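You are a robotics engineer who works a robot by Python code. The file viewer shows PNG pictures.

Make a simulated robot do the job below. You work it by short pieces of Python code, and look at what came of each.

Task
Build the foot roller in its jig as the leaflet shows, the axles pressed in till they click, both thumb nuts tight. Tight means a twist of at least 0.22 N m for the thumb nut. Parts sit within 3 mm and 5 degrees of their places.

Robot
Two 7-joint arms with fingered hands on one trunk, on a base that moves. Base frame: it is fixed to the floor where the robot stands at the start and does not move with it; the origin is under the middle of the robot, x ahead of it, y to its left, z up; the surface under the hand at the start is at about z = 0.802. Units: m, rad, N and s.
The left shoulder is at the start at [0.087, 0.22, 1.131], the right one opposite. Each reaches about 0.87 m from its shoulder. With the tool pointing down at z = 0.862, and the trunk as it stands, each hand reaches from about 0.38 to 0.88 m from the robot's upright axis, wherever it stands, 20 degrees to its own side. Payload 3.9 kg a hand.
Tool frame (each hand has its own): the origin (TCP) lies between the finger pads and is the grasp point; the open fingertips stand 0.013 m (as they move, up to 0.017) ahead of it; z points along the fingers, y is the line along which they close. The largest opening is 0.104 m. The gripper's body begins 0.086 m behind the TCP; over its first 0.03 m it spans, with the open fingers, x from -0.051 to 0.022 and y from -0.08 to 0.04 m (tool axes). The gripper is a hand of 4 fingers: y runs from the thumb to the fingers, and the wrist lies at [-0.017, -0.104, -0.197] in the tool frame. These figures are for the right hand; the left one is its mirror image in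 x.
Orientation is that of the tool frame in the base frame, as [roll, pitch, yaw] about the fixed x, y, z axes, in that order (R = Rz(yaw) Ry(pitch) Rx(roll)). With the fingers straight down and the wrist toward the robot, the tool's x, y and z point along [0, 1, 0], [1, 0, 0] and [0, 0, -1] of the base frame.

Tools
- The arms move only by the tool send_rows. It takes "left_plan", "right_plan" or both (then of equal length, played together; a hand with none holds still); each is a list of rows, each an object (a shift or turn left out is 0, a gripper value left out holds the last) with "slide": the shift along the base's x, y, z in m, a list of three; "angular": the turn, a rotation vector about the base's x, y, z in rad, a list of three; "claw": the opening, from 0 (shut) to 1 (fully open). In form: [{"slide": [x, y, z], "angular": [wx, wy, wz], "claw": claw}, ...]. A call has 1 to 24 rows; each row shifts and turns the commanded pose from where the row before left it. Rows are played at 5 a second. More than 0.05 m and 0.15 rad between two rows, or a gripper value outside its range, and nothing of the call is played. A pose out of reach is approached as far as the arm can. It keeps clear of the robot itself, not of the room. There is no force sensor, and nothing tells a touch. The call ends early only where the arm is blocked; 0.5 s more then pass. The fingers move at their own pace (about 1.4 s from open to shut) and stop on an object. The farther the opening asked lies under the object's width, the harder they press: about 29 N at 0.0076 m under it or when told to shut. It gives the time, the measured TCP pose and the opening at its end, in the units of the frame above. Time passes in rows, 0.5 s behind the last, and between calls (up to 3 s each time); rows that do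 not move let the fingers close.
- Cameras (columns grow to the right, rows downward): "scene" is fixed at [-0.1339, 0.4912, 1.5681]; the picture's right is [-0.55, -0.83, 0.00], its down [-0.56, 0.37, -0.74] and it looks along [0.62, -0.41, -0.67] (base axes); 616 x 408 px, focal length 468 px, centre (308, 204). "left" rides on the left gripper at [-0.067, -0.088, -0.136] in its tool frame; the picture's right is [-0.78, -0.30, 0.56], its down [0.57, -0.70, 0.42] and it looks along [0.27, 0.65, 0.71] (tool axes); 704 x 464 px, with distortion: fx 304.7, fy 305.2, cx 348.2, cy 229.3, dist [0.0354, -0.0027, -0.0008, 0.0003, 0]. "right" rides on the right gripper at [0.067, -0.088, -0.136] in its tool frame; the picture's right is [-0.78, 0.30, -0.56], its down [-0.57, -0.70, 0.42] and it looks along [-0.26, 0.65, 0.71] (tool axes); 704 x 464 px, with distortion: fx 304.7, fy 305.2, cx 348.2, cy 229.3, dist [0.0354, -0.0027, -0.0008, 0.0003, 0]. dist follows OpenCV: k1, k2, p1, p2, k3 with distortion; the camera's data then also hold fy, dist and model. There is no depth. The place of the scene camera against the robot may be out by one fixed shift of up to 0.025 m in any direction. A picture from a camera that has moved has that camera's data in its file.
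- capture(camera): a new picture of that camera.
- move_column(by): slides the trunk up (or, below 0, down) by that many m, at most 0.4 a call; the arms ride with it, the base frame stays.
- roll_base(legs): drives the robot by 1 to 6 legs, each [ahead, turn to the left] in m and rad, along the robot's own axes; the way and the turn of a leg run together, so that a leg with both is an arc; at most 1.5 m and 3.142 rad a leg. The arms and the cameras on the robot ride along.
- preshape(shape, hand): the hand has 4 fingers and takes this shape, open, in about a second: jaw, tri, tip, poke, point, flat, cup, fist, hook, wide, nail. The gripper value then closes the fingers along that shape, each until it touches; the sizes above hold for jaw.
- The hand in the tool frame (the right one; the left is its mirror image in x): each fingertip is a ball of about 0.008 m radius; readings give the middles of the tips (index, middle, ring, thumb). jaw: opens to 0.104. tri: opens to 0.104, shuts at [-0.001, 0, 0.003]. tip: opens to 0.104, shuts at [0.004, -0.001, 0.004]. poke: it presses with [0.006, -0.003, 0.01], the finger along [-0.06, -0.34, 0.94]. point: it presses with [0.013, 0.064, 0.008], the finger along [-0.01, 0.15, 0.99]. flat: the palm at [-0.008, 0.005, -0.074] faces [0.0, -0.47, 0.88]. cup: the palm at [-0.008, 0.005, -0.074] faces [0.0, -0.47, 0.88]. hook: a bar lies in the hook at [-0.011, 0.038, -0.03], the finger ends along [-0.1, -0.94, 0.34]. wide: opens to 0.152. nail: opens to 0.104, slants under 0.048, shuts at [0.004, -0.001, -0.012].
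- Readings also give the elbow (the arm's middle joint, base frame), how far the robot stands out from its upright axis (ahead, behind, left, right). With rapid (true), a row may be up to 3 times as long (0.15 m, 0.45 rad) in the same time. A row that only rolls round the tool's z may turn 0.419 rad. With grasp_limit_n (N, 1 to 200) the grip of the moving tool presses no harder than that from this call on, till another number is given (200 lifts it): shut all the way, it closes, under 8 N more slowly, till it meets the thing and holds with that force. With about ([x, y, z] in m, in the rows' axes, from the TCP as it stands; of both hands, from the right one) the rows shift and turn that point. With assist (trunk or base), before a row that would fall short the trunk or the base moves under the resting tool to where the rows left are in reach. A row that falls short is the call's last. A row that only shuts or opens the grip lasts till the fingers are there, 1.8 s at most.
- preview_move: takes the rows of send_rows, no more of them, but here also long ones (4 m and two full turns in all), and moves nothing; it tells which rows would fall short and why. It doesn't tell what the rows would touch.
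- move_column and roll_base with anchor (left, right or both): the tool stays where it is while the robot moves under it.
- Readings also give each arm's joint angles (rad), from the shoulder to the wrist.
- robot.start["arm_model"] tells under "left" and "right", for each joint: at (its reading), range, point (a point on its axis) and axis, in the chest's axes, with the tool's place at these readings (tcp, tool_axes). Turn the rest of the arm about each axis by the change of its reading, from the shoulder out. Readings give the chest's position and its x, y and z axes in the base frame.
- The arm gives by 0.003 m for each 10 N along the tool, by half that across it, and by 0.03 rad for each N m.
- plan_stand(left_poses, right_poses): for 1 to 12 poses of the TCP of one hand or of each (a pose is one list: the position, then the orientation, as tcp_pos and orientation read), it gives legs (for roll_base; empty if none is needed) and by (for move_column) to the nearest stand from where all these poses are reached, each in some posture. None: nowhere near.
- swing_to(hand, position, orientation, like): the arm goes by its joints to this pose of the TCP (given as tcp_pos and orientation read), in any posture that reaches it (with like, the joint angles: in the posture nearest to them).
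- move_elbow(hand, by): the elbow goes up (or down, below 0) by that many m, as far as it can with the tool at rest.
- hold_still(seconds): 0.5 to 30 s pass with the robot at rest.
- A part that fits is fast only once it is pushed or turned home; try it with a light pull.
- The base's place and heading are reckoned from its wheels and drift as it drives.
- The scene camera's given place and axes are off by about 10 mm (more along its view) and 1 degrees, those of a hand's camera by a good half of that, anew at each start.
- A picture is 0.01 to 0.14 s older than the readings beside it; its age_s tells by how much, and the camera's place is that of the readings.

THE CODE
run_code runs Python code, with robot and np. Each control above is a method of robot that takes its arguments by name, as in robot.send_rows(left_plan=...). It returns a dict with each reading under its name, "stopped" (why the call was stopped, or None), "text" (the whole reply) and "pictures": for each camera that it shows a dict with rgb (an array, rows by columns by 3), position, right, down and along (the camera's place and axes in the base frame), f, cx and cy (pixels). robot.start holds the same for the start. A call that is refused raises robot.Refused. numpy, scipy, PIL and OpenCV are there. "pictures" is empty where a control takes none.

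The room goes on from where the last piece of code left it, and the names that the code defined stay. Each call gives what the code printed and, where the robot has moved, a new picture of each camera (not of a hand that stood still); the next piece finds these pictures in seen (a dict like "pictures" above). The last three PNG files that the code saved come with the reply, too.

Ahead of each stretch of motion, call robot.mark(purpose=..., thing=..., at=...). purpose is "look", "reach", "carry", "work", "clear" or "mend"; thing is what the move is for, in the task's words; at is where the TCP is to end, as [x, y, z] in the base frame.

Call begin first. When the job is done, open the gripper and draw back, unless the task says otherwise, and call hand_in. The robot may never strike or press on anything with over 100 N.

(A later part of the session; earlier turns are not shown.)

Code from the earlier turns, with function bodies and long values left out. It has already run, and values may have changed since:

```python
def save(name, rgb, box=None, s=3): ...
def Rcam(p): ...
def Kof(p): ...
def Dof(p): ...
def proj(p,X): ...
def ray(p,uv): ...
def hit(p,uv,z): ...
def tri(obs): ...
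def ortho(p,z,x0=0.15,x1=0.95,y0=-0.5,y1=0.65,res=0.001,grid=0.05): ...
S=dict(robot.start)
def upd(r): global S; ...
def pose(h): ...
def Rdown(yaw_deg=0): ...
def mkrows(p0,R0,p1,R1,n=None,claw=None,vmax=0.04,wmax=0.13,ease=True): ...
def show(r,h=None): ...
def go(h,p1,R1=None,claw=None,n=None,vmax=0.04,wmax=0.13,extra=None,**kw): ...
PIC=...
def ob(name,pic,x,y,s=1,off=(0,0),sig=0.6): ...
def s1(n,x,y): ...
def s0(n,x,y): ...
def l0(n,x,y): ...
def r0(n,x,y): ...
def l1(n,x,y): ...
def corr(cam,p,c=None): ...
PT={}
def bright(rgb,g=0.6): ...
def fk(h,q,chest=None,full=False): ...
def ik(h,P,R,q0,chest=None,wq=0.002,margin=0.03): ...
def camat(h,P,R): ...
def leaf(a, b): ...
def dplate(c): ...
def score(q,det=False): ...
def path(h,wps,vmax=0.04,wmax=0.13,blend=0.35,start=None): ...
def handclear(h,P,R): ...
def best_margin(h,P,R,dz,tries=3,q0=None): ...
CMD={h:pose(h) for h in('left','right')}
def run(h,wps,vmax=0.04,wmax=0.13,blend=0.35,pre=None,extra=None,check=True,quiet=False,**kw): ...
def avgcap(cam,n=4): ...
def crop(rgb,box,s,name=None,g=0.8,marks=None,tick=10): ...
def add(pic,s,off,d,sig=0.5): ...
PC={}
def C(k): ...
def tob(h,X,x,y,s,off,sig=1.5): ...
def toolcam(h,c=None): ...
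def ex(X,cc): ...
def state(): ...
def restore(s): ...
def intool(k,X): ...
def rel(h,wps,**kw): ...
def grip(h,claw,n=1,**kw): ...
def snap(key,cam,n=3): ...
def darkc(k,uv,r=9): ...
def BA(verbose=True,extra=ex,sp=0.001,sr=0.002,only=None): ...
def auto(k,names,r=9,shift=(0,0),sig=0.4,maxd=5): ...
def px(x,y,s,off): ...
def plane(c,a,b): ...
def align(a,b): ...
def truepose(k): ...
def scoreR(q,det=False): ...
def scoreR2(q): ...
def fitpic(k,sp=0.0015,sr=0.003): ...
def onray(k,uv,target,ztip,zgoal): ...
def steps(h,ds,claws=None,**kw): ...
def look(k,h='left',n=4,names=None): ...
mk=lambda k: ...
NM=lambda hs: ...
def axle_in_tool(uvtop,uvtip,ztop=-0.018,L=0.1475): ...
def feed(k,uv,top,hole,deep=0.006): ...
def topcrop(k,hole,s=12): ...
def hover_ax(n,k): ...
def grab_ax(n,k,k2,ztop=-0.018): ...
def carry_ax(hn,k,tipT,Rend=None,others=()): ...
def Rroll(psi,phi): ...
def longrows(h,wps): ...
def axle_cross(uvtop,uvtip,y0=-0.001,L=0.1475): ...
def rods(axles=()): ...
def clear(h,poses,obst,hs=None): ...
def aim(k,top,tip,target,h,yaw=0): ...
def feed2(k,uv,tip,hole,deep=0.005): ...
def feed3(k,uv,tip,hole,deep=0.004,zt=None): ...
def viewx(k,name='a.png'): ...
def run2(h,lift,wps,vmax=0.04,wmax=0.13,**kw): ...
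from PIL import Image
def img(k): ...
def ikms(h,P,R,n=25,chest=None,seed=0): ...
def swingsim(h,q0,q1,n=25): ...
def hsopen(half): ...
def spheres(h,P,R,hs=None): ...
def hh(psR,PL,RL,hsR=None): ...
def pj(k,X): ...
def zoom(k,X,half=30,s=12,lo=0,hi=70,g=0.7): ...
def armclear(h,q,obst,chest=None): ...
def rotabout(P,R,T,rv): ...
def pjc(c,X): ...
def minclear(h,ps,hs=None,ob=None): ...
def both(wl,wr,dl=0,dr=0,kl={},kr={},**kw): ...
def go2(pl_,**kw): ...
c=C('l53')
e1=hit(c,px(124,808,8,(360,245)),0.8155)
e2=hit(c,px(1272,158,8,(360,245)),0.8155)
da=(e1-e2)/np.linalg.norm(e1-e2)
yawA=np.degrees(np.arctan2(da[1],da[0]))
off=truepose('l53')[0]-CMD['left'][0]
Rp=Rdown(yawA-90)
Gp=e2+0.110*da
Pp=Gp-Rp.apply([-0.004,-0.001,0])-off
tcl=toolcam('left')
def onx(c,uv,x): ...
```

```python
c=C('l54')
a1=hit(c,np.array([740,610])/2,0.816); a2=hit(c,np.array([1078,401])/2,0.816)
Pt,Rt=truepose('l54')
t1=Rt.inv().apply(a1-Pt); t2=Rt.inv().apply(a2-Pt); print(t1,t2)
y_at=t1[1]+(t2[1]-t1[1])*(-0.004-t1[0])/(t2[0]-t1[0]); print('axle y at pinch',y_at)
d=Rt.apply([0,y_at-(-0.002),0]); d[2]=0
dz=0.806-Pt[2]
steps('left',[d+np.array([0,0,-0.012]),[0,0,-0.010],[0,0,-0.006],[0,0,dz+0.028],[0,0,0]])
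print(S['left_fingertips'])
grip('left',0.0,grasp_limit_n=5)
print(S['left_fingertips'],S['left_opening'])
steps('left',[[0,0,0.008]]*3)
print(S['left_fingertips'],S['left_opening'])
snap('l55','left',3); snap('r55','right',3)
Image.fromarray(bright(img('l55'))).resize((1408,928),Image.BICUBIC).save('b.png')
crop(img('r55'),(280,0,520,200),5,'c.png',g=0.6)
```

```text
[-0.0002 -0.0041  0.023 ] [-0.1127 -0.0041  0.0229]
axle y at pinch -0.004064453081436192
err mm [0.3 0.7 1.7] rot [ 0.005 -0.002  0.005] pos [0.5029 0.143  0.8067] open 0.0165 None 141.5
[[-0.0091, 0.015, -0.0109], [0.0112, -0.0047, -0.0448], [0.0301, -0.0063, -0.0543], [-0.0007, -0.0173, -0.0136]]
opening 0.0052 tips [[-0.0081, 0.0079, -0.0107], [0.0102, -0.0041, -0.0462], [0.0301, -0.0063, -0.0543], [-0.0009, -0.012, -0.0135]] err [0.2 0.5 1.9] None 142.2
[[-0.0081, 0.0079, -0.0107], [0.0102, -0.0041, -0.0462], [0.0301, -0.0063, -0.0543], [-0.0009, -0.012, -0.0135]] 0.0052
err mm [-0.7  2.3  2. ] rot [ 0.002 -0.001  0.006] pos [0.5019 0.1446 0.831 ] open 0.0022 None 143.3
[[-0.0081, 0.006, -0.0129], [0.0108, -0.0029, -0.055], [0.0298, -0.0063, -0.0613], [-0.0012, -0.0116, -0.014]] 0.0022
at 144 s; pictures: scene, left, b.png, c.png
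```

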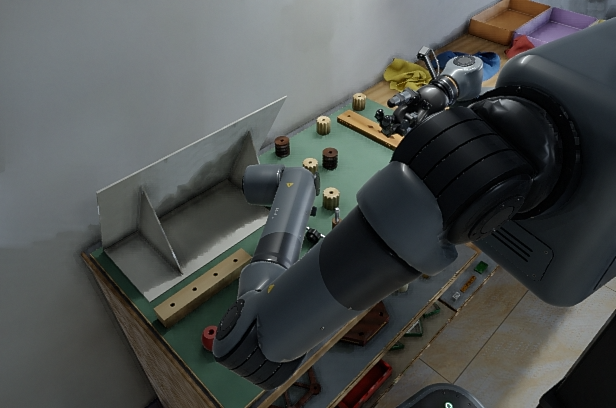

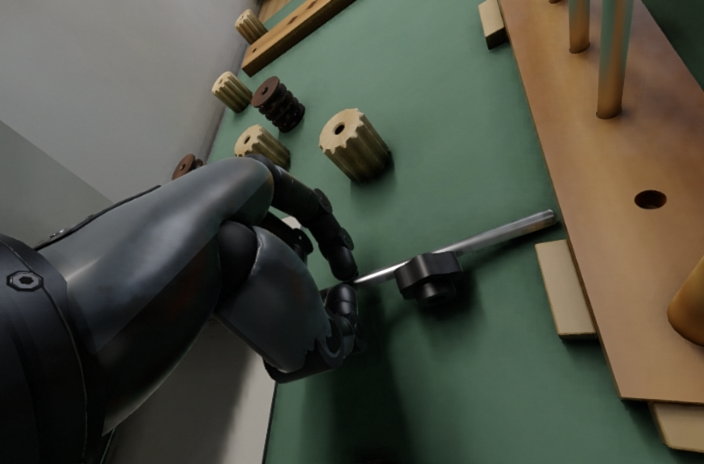

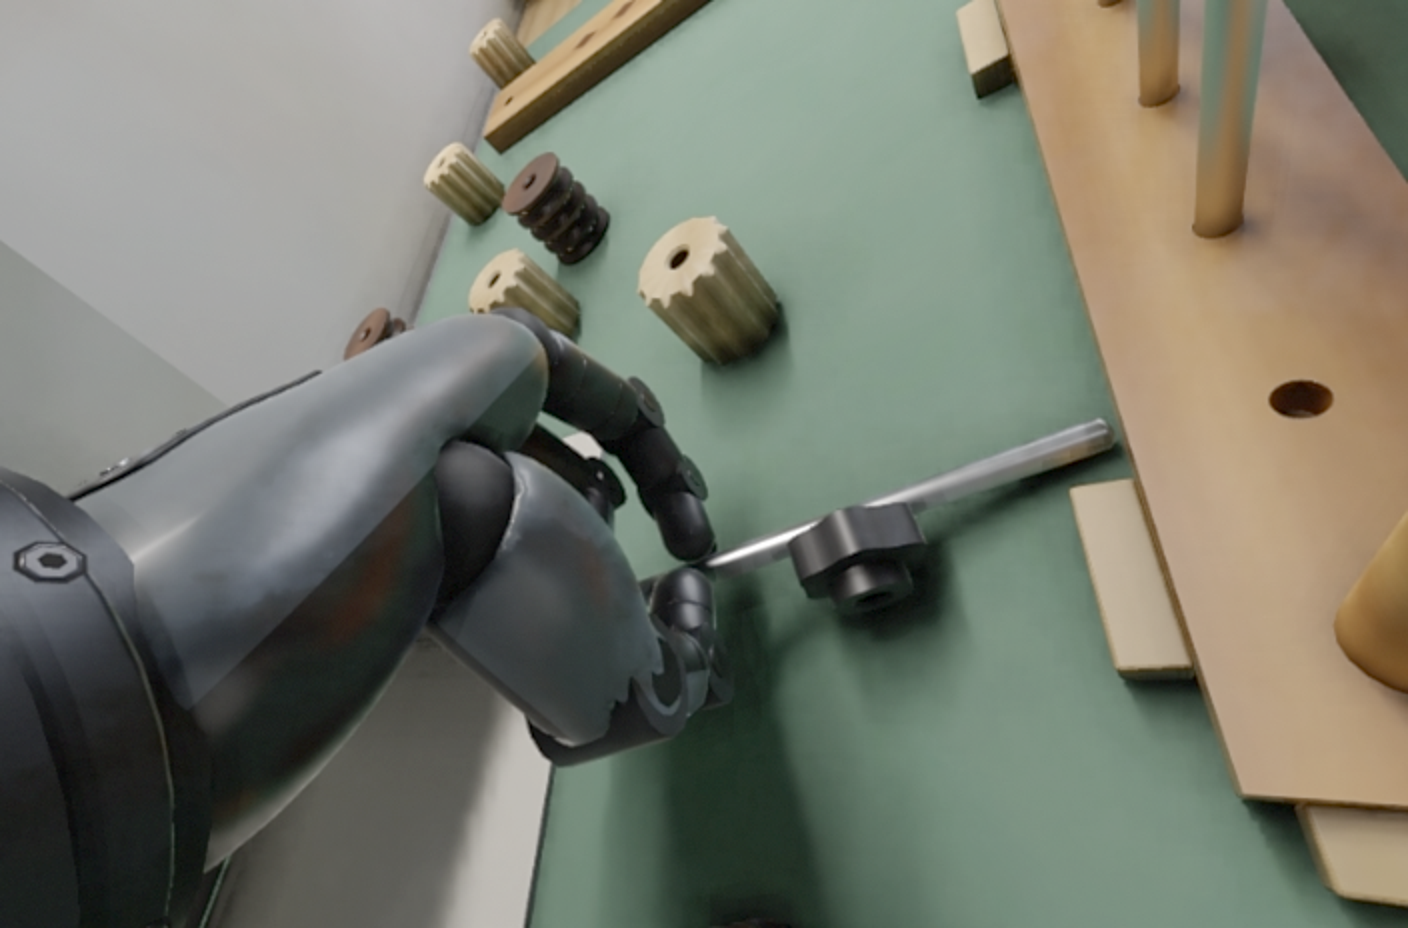

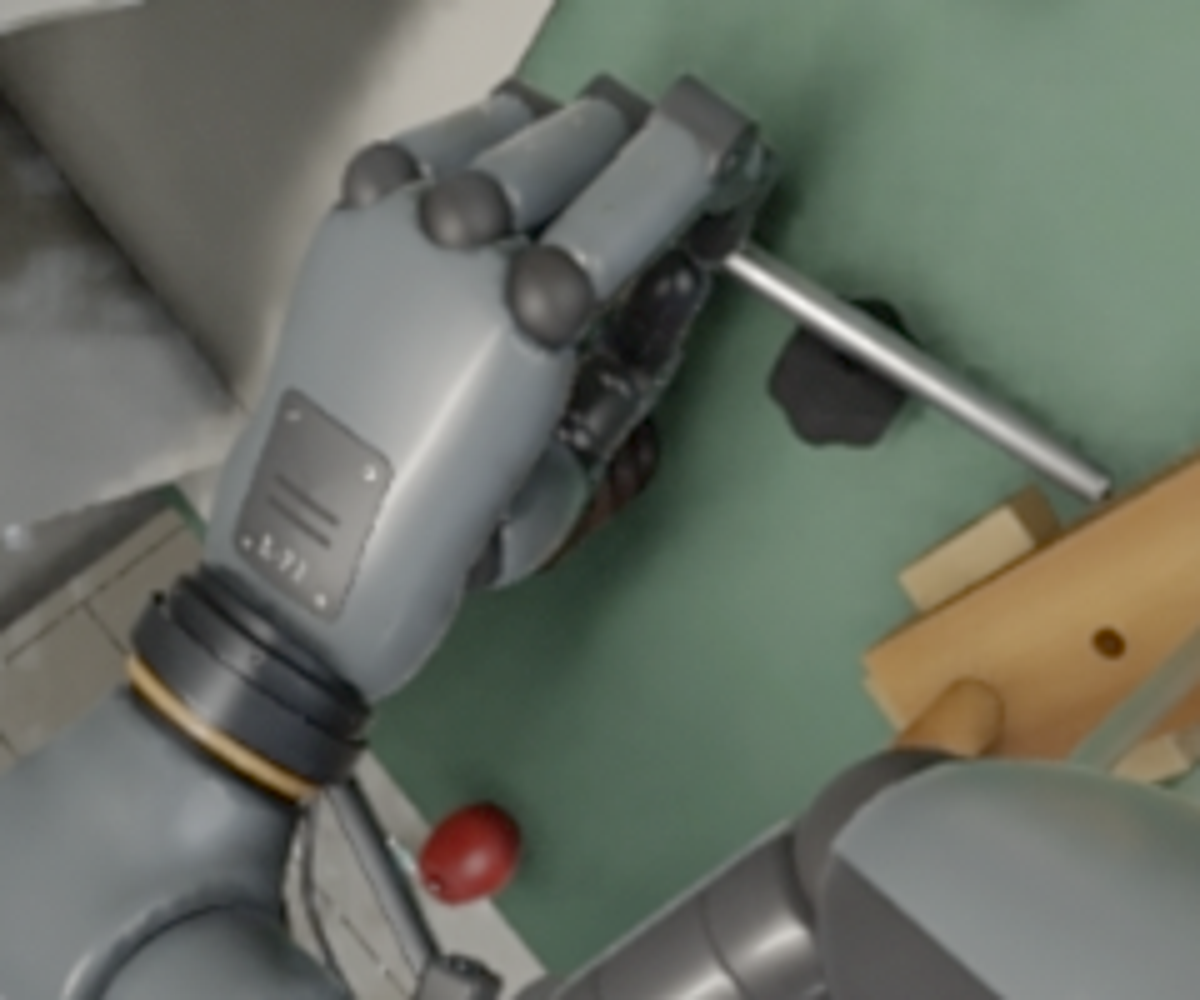

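```python
auto('l55',['h1'],r=13,sig=0.4); auto('l55',['lE','dD','lC'],r=7,sig=0.7); fitpic('l55')
for k in ('r54','r55'): PC[k]=PC['r53'].copy()
print(np.array(PIC['r55'][1]['position'])-PIC['r53'][1]['position'])
crop(img('l55'),(310,195,570,315),5,'a.png',g=0.55)
crop(img('r55'),(400,30,520,115),10,'b.png',g=0.55,marks=pj('r55',[PT['h1']]))
Pt,Rt=truepose('l55'); print(Pt)
def line2(c1,a1,b1,c2,a2,b2):
    n1=np.cross(np.ravel(ray(c1,a1)),np.ravel(ray(c1,b1))); n2=np.cross(np.ravel(ray(c2,a2)),np.ravel(ray(c2,b2)))
    n1/=np.linalg.norm(n1); n2/=np.linalg.norm(n2)
    def on(c,uv,n,p0):
        d=np.ravel(ray(c,uv)); p=np.array(c['position']); return p+d*((p0-p)@n)/(d@n)
    return on(c1,a1,n2,np.array(c2['position'])),on(c1,b1,n2,np.array(c2['position'])),np.degrees(np.arccos(abs(n1@n2)))
A,B,an=line2(C('l55'),np.array([725,562])/2,np.array([1108,433])/2,C('r55'),px(745,265,5,(280,0)),px(1103,488,5,(280,0)))
print(A,B,an); print(Rt.inv().apply(A-Pt),Rt.inv().apply(B-Pt))
```

```text
h1 [651.3 199.1] [-1.5  1.4] 442
lE [339.  128.6] [-0.7 -0.7] 71
dD [264.7  90.6] [-0.8 -1.2] 22
lC [246.6 139.5] [-1.1 -1.2] 24
fit l55 [ 0.5 -0.5  0.3 -2.9  1.5 -3. ] res [ 0.  -0.1 -0.2  0.3  0.1  0.2  0.1  0.3]
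[ 0.0001 -0.0001 -0.0001]
[0.5029 0.1427 0.8302]
[0.4895 0.1384 0.8366] [0.4035 0.0922 0.8155] 68.57950945540556
[-0.0132 -0.0046 -0.0064] [-0.1098 -0.0198  0.0145]
at 144 s; pictures: a.png, b.png
```

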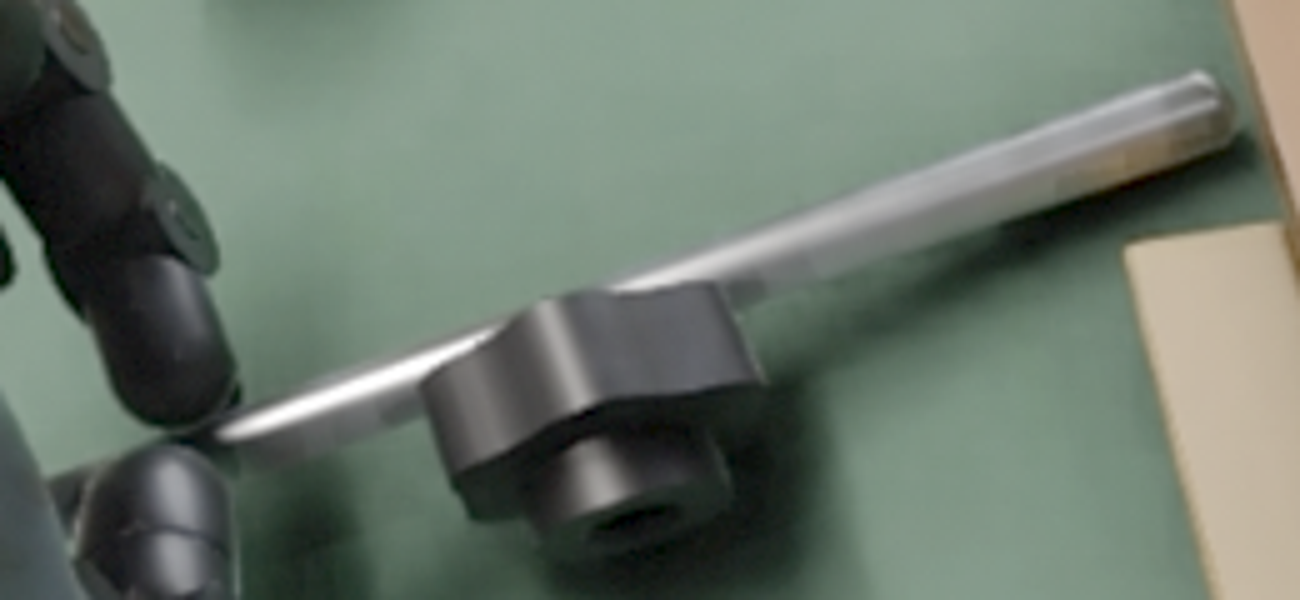

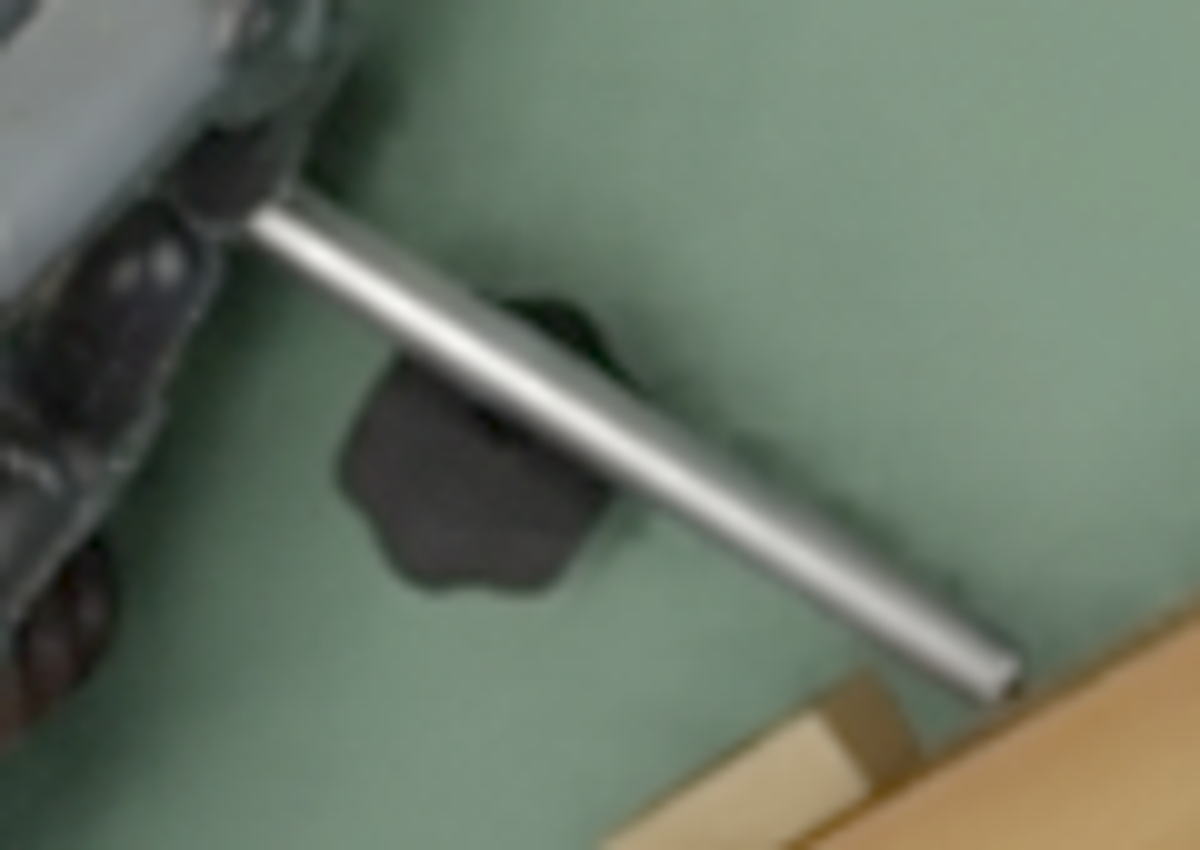

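```python
off=Pt-CMD['left'][0]
Rq=Rdown(-58)
pin=np.array([-0.0045,-0.003,0])
Q=np.array([0.528,0.146,0.8075])
Pq=Q-Rq.apply(pin)-off
run('left',[(Pq+np.array([-0.008,0,0.008]),Rq,0.0),(Pq,Rq,0.0)],vmax=0.01)
grip('left',0.165)
snap('l56','left',2); snap('r56','right',2)
print(S['left_fingertips'])
crop(img('l56'),(250,130,704,430),3,'a.png',g=0.55)
crop(img('r56'),(360,0,540,130),7,'b.png',g=0.55)
```

```text
5 rows; err mm [-0.4  2.1  1.4] rot [ 0.005 -0.001  0.001]
left [0.5328 0.1476 0.8077] [-3.138 -0.003  0.559] open 0.002 q [0.318, 0.71, -0.724, 1.644, 1.014, -0.829, -0.456] elb [0.1843, 0.3923, 1.0895]
t 145.0 stopped None chest [-0.0003, -0.001, 1.3024]
opening 0.0178 tips [[-0.009, 0.0151, -0.0116], [0.011, -0.0032, -0.0461], [0.0303, -0.0068, -0.0548], [0.0001, -0.018, -0.0126]] err [0.  2.3 1.2] None 146.5
[[-0.009, 0.0151, -0.0116], [0.011, -0.0032, -0.0461], [0.0303, -0.0068, -0.0548], [0.0001, -0.018, -0.0126]]
at 146 s; pictures: scene, left, a.png, b.png
```

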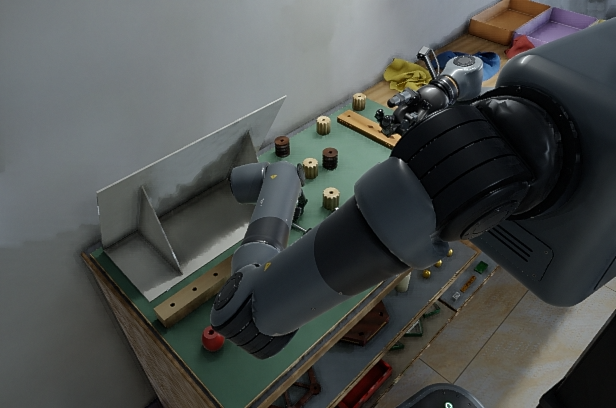

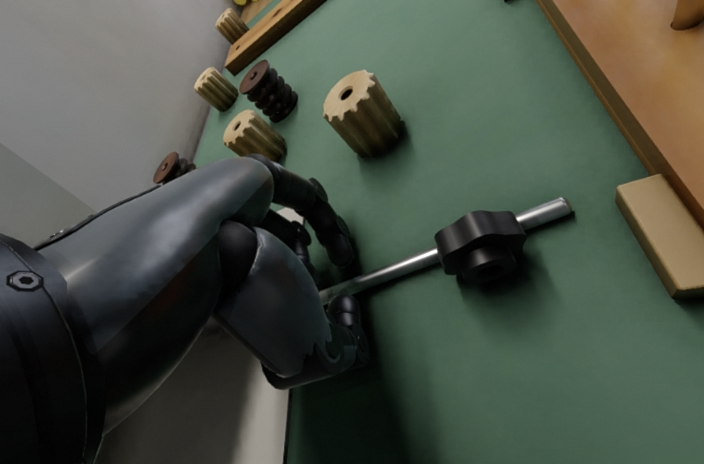

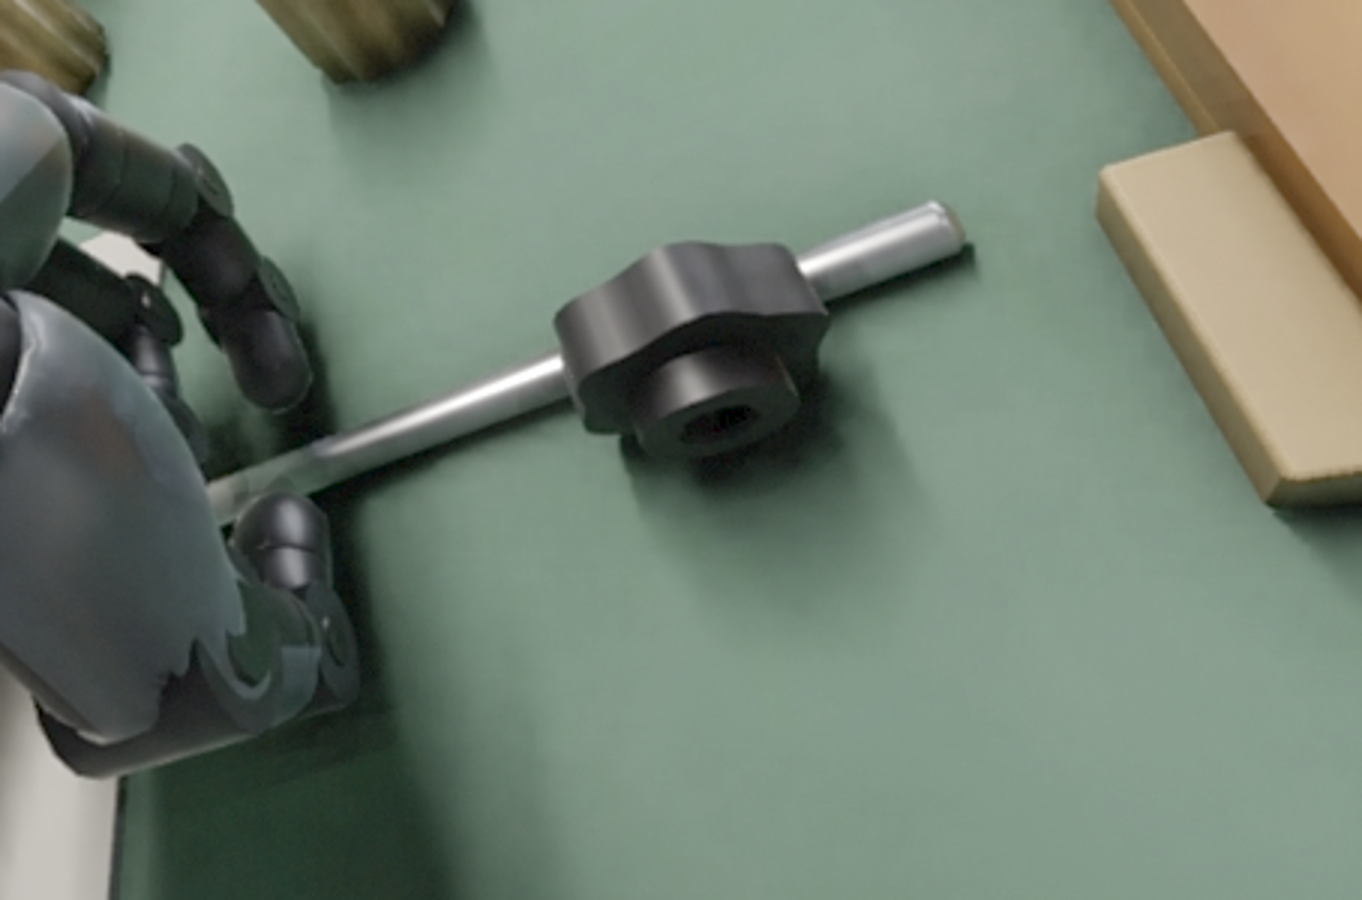

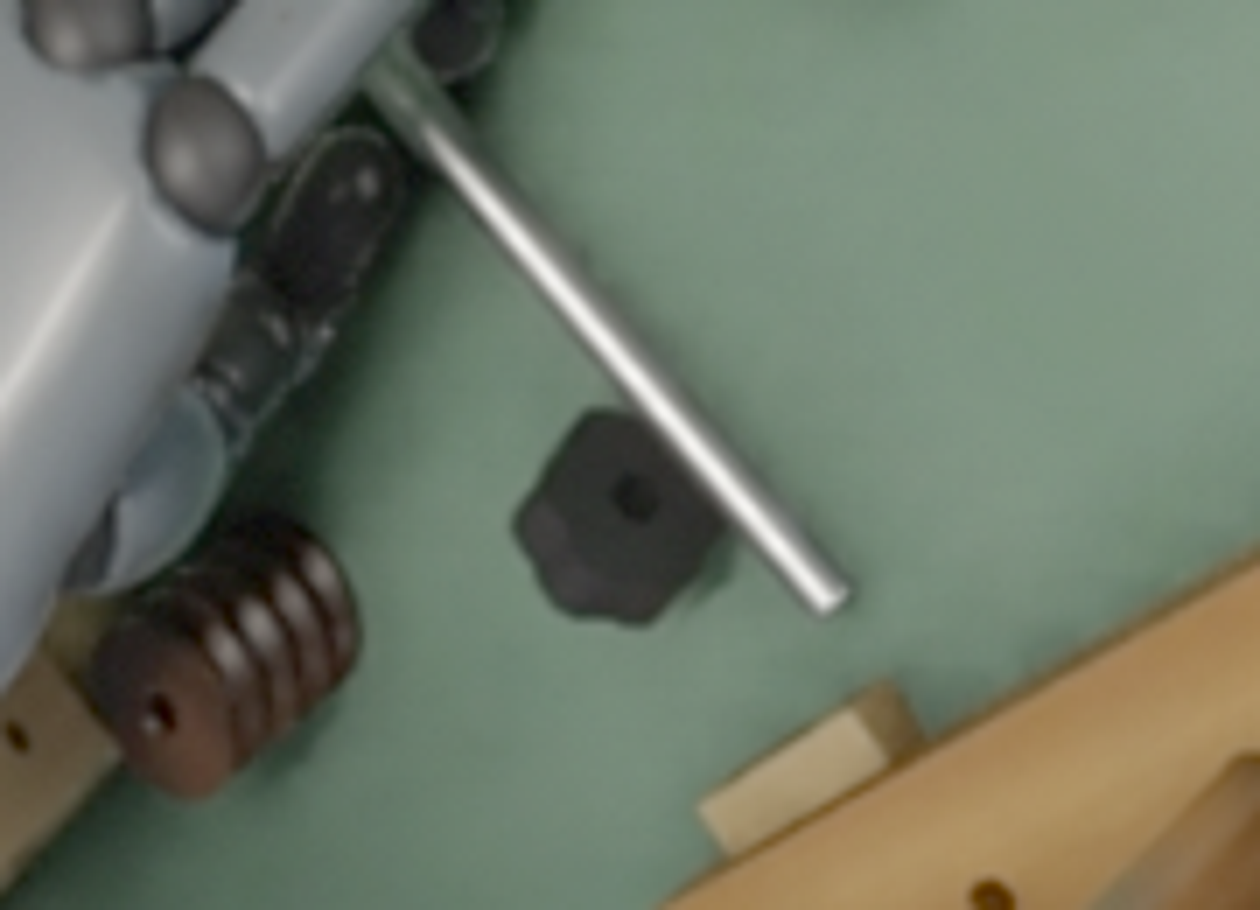

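```python
auto('l56',['lE','dD','lC'],r=7,sig=0.7); fitpic('l56'); PC['r56']=PC['r53'].copy()
A,B,an=line2(C('l56'),px(330,459,3,(250,130)),px(948,227,3,(250,130)),C('r56'),px(430,130,7,(360,0)),px(832,600,7,(360,0)))
print(A,B,an)
c=C('l56'); A=hit(c,px(330,459,3,(250,130)),0.8158); B=hit(c,px(948,227,3,(250,130)),0.8158)
da=(A-B)/np.linalg.norm(A-B); al=np.degrees(np.arctan2(da[1],da[0])); print(A,B,al)
Pt,Rt=truepose('l56'); off=Pt-CMD['left'][0]; print(Pt,off)
Gp=B+(0.0745-0.0005)*da
Rq=Rdown(al-77); Pq=Gp-Rq.apply([-0.0045,-0.002,0]); Pq[2]=0.8065
cp=camat('left',Pq,Rq)['position']; print(Gp,Pq,cp,np.linalg.norm((cp-PT['studL'])[:2]))
```

```text
lE [346.2  93.4] [ 0.3 -0.1] 84
dD [253.6  75.4] [-0.2 -0.8] 22
lC [236.9 125.8] [-0.5 -0.6] 27
fit l56 [-0.2 -0.2  0.4 -1.   0.9 -0.8] res [-0.2 -0.3  0.   0.3  0.3  0.2]
[0.5203 0.1454 0.8168] [0.4249 0.1121 0.8155] 69.52866117099586
[0.521  0.1451 0.8158] [0.4249 0.1123 0.8158] 18.851429367946146
[0.5333 0.147  0.8088] [0.0001 0.0016 0.0025]
[0.495  0.1362 0.8158] [0.4999 0.1369 0.8065] [0.393  0.1782 0.9514] 0.050281871686543494
at 146 s; pictures: none, as the robot has not moved
```

```python
Pc=Pq-off; Pc[2]=0.8050
P0=CMD['left'][0]
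run('left',[(P0+(Pc-P0)*0.3+np.array([0,0,0.004]),Rq,0.165),(Pc+np.array([0,0,0.004]),Rq,0.165),(Pc,Rq,0.165)],vmax=0.01,blend=0.2)
print(S['left_fingertips'])
grip('left',0.0,grasp_limit_n=5)
steps('left',[[0,0,0.008]]*5)
print(S['left_fingertips'],S['left_opening'])
snap('l57','left',2); snap('r57','right',2)
crop(img('l57'),(250,130,704,430),3,'a.png',g=0.55)
crop(img('r57'),(340,0,540,140),6,'b.png',g=0.55)
```

```text
5 rows; err mm [-1.7  1.4  0.7] rot [ 0.005 -0.003  0.003]
left [0.498  0.1367 0.8057] [-3.139 -0.005  0.559] open 0.0182 q [0.229, 0.733, -0.733, 1.761, 0.916, -0.819, -0.377] elb [0.1566, 0.3985, 1.0854]
t 147.8 stopped None chest [-0.0001, -0.001, 1.3024]
[[-0.009, 0.0151, -0.0116], [0.011, -0.0032, -0.0461], [0.0299, -0.007, -0.054], [0.0001, -0.018, -0.0126]]
opening 0.0084 tips [[-0.0081, 0.0086, -0.0119], [0.011, -0.0032, -0.0461], [0.0299, -0.007, -0.054], [-0.0011, -0.0128, -0.0141]] err [-2.1  1.3  0.5] None 148.5
err mm [-0.9  2.9  0.2] rot [ 0.003 -0.003  0.004] pos [0.4988 0.1382 0.8452] open 0.0002 None 150.0
[[-0.0072, 0.004, -0.0116], [0.0108, -0.0031, -0.0484], [0.0298, -0.007, -0.0571], [0.0006, -0.0069, -0.013]] 0.0002
at 150 s; pictures: scene, left, a.png, b.png
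```

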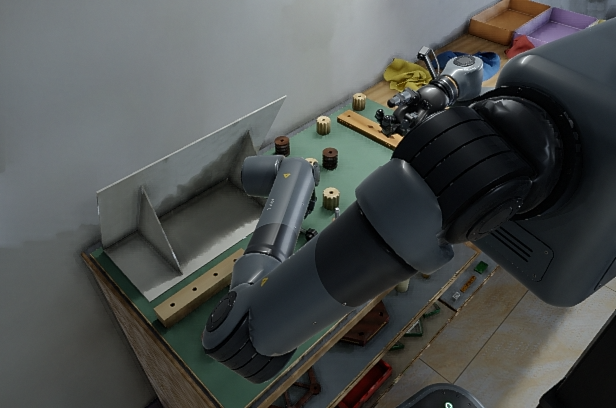

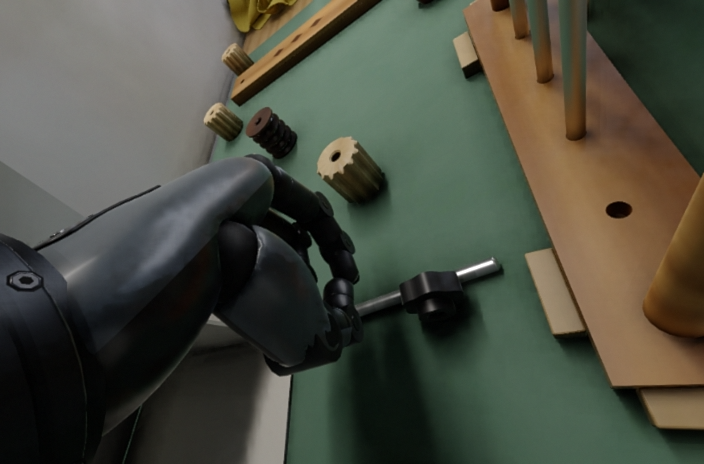

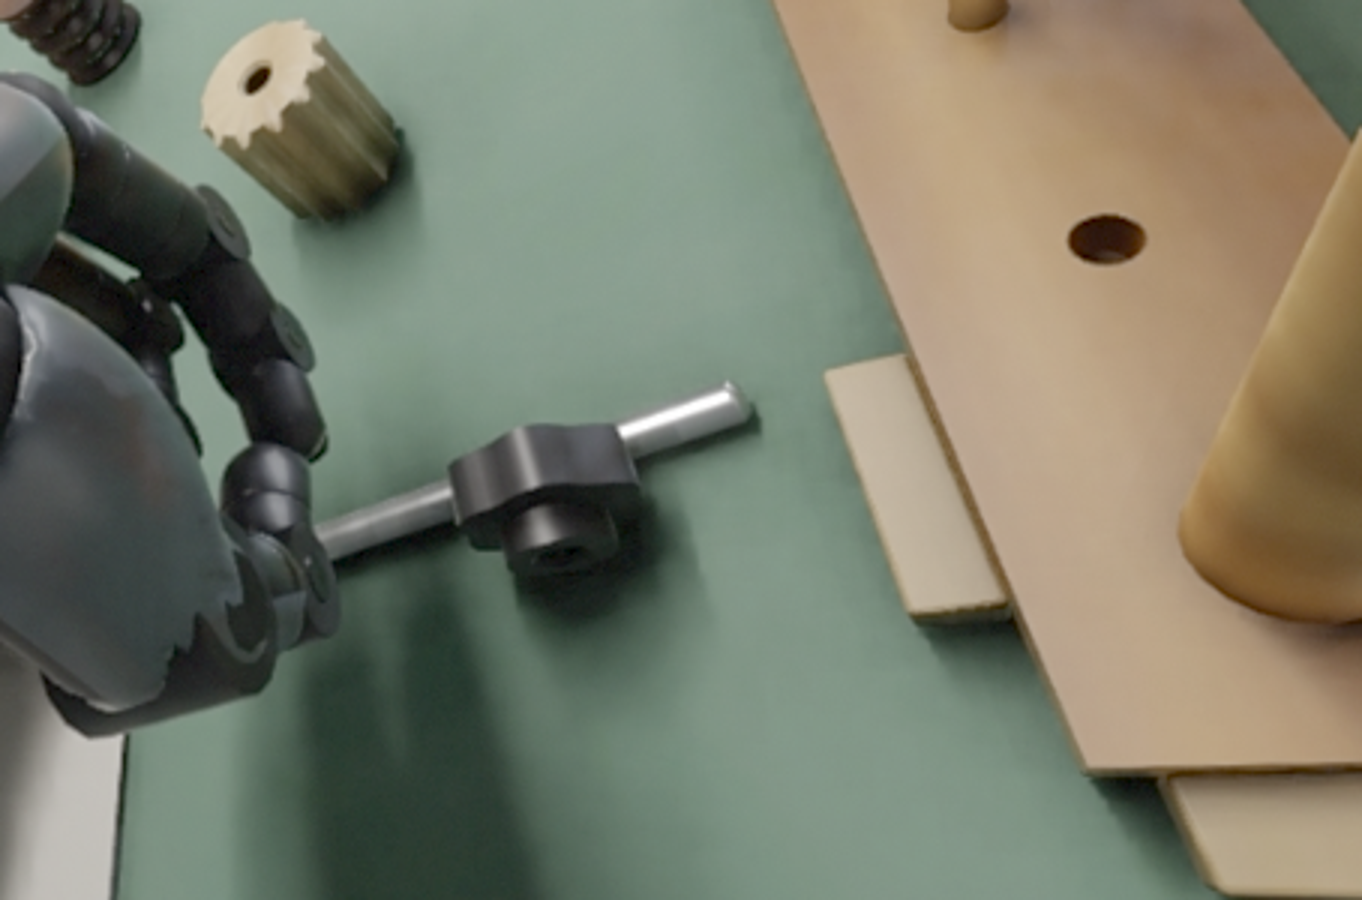

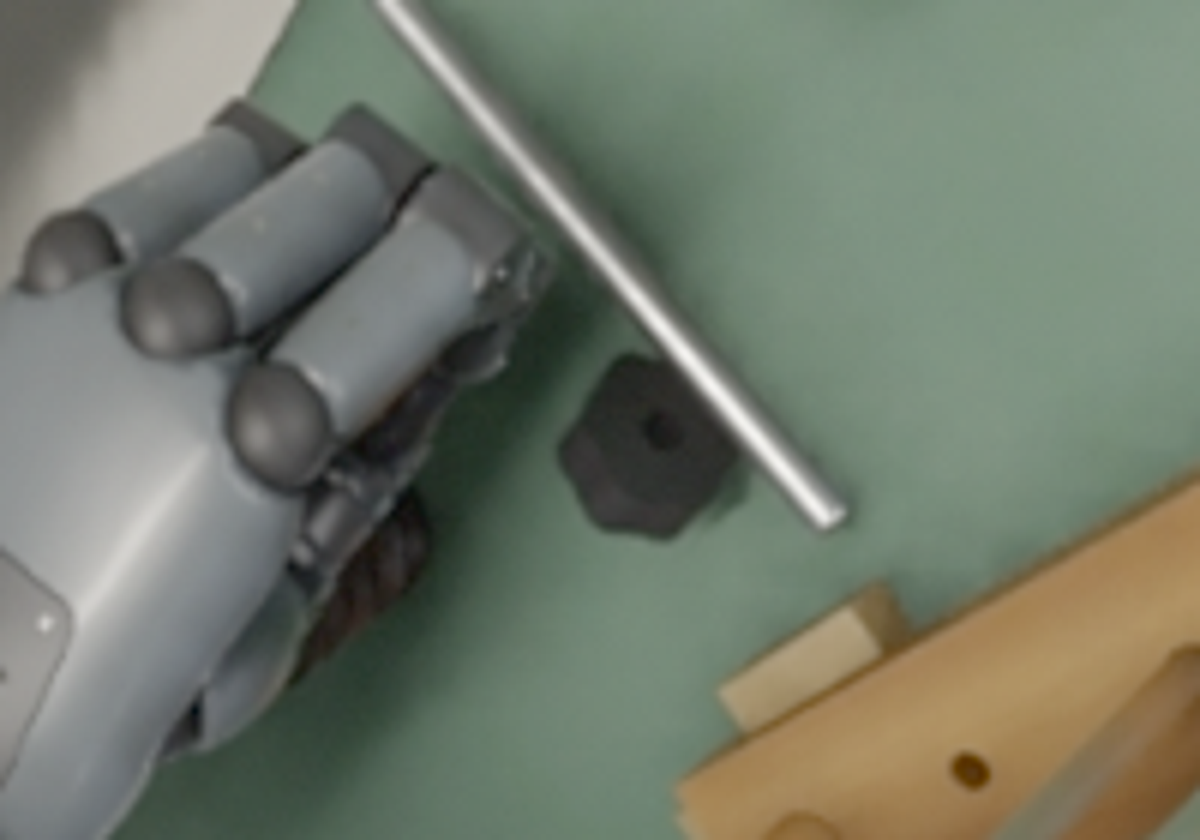

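```python
auto('l57',['h1'],r=13,sig=0.4); auto('l57',['lE','dD','lC'],r=7,sig=0.7); fitpic('l57'); PC['r57']=PC['r53'].copy()
c=C('l57'); A=hit(c,px(345,538,3,(250,130)),0.8158); B=hit(c,px(738,403,3,(250,130)),0.8158)
A2=hit(C('r57'),px(397,10,6,(340,0)),0.8165); B2=hit(C('r57'),px(830,518,6,(340,0)),0.8165)
da=(A-B)/np.linalg.norm(A-B); al=np.degrees(np.arctan2(da[1],da[0])); print(A,B,al,A2,B2,np.degrees(np.arctan2(*(A2-B2)[1::-1])))
Pt,Rt=truepose('l57'); off=Pt-CMD['left'][0]; print(Pt,off)
Gp=B+0.074*da
Pq=Gp-Rq.apply([-0.0045,-0.002,0]); Pc=Pq-off; Pc[2]=0.801
print(Pc-CMD['left'][0])
robot.mark(purpose='mend',thing='fourth axle',at=[float(v) for v in Pc])
d=Pc-CMD['left'][0]
steps('left',[[d[0]/2,d[1]/2,-0.004],[d[0]/2,d[1]/2,-0.008],[0,0,-0.010],[0,0,-0.008],[0,0,-0.006],[0,0,-0.005],[0,0,d[2]+0.041],[0,0,0]],claws=[0.165]*8)
print(S['left_fingertips'])
snap('l58','left',1)
grip('left',0.0,n=3,grasp_limit_n=5)
snap('l59','left',2)
crop(img('l58'),(280,190,560,370),5,'a.png',g=0.5)
crop(img('l59'),(280,190,560,370),5,'b.png',g=0.5)
```

```text
h1 [618.5 209.4] [2.1 1.8] 349
lE [335.4 156. ] [ 1.  -0.4] 66
dD [258.2 121. ] [ 0.5 -1.1] 22
lC [252.7 179.4] [ 8.9 10.1] 64
fit l57 [-0.5 -0.7  0.5 -2.3  0.1 -3.3] res [ 0.  -0.1 -0.2  0.3  0.1  0.4]
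[0.5054 0.141  0.8158] [0.4246 0.1123 0.8158] 19.531171192740498 [0.548  0.1568 0.8165] [0.4258 0.1126 0.8165] 19.865539023049198
[0.4992 0.1364 0.8464] [-0.0005  0.0011  0.0014]
[-0.      0.0013 -0.044 ]
err mm [0.1 1.5 5.5] rot [ 0.005 -0.004  0.002] pos [0.4998 0.1381 0.8065] open 0.0185 None 152.0
[[-0.0086, 0.0156, -0.0123], [0.0114, -0.0039, -0.0461], [0.0302, -0.0073, -0.0544], [0.0003, -0.0186, -0.0136]]
opening 0.0057 tips [[-0.0087, 0.0042, -0.0124], [0.0114, -0.0039, -0.0461], [0.0302, -0.0073, -0.0544], [-0.0003, -0.0162, -0.0139]] err [ 1.  -1.   4.7] None 153.1
at 153 s; pictures: scene, left, a.png, b.png
```

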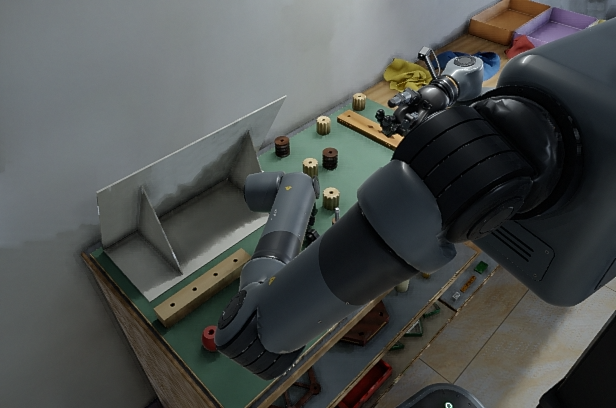

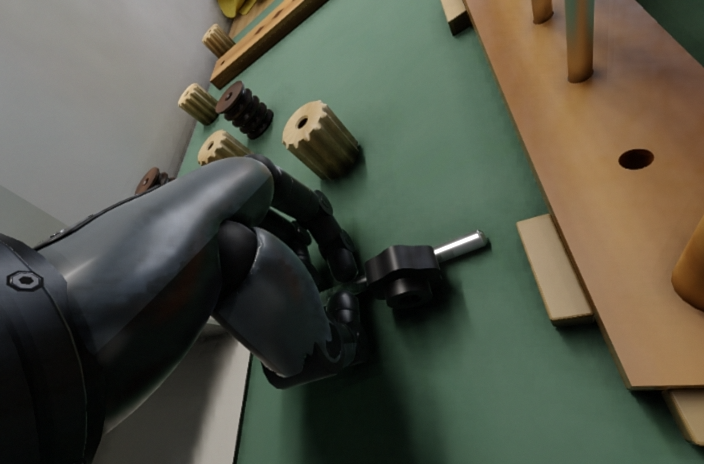

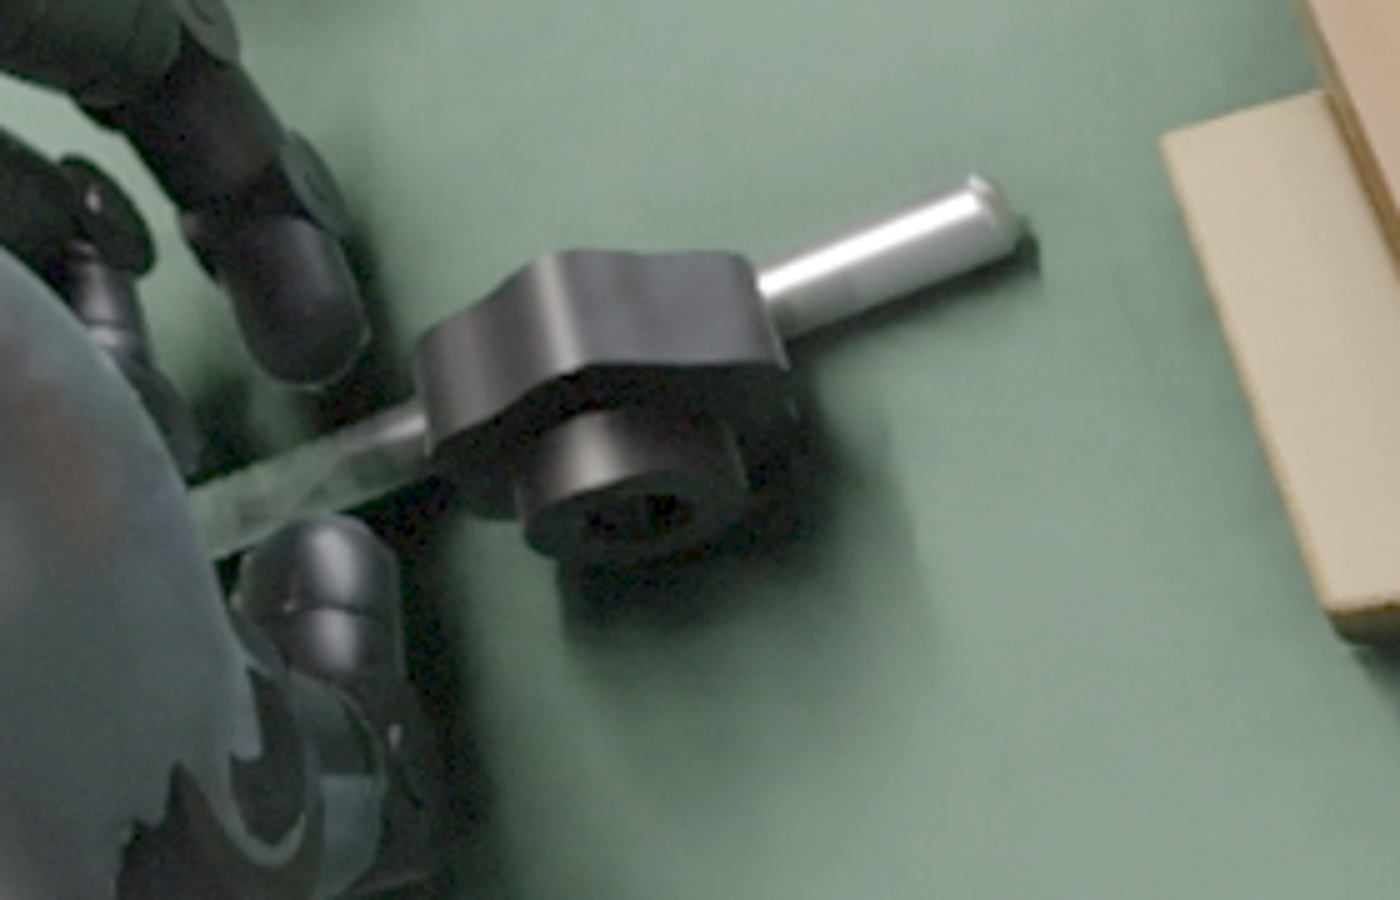

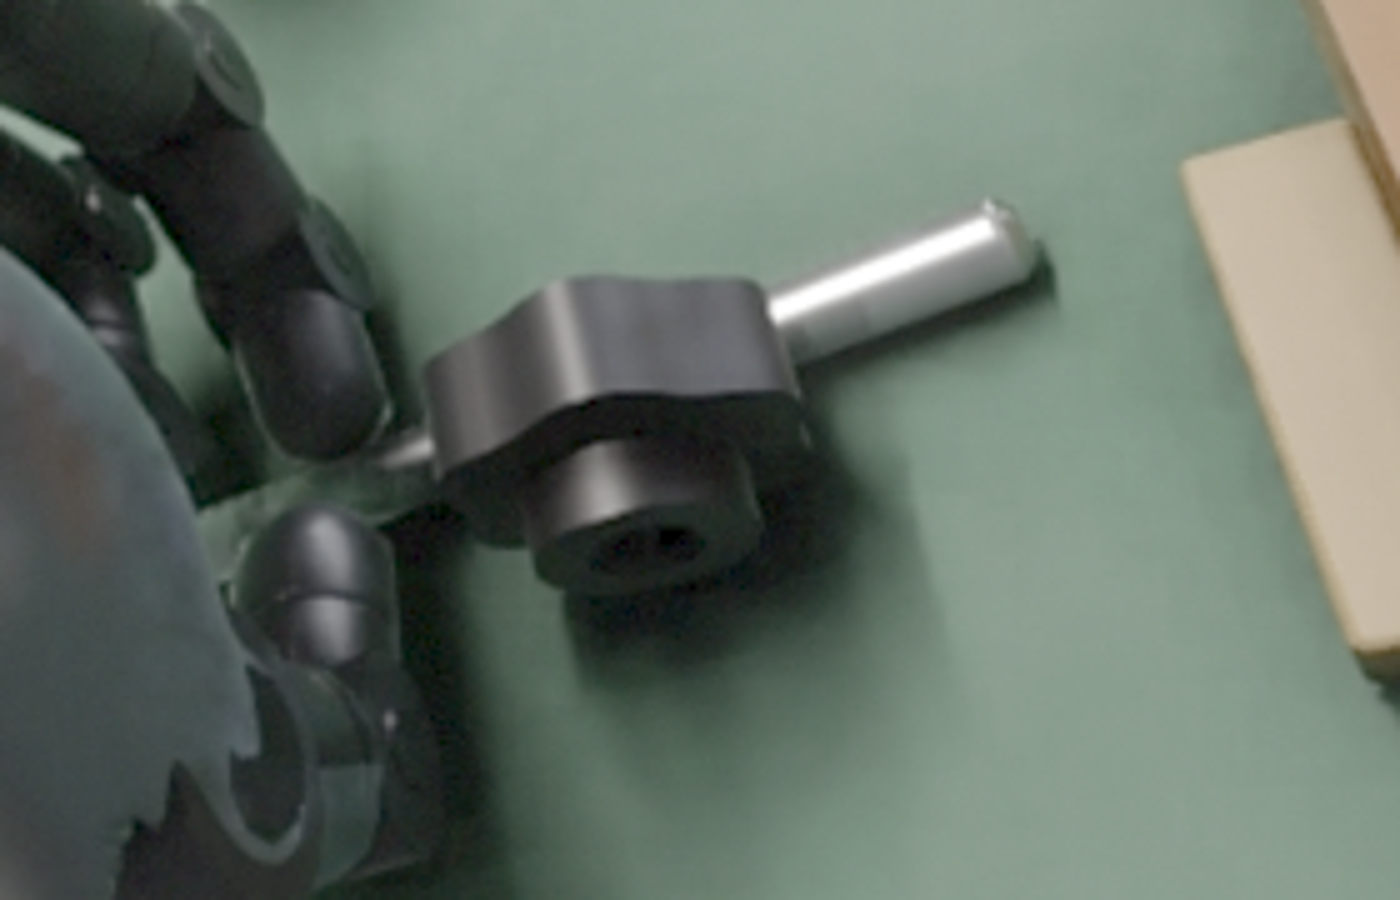

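```python
steps('left',[[0,0,0.003],[0,0,0.001],[0,0,0],[0,0,0]])
print(S['left_fingertips'])
steps('left',[[0,0,0.003],[0,0,0.006],[0,0,0.008]])
print(S['left_fingertips'],S['left_opening'])
snap('l60','left',2); snap('r60','right',2)
crop(img('l60'),(280,190,560,370),5,'a.png',g=0.5)
crop(img('r60'),(340,0,540,140),6,'b.png',g=0.55)
```

```text
err mm [-0.5  2.1  1. ] rot [0.004 0.002 0.005] pos [0.4992 0.1387 0.806 ] open 0.0031 None 154.2
[[-0.0087, 0.0051, -0.013], [0.0108, -0.0035, -0.055], [0.0301, -0.0069, -0.0616], [-0.0004, -0.0135, -0.0137]]
err mm [-1.5  2.1 -0.3] rot [ 0.004 -0.003  0.002] pos [0.4982 0.1387 0.8217] open 0.0027 None 155.2
[[-0.0081, 0.0043, -0.0119], [0.0108, -0.0035, -0.055], [0.0301, -0.0069, -0.0616], [-0.0004, -0.0135, -0.0137]] 0.0027
at 155 s; pictures: scene, left, a.png, b.png
```

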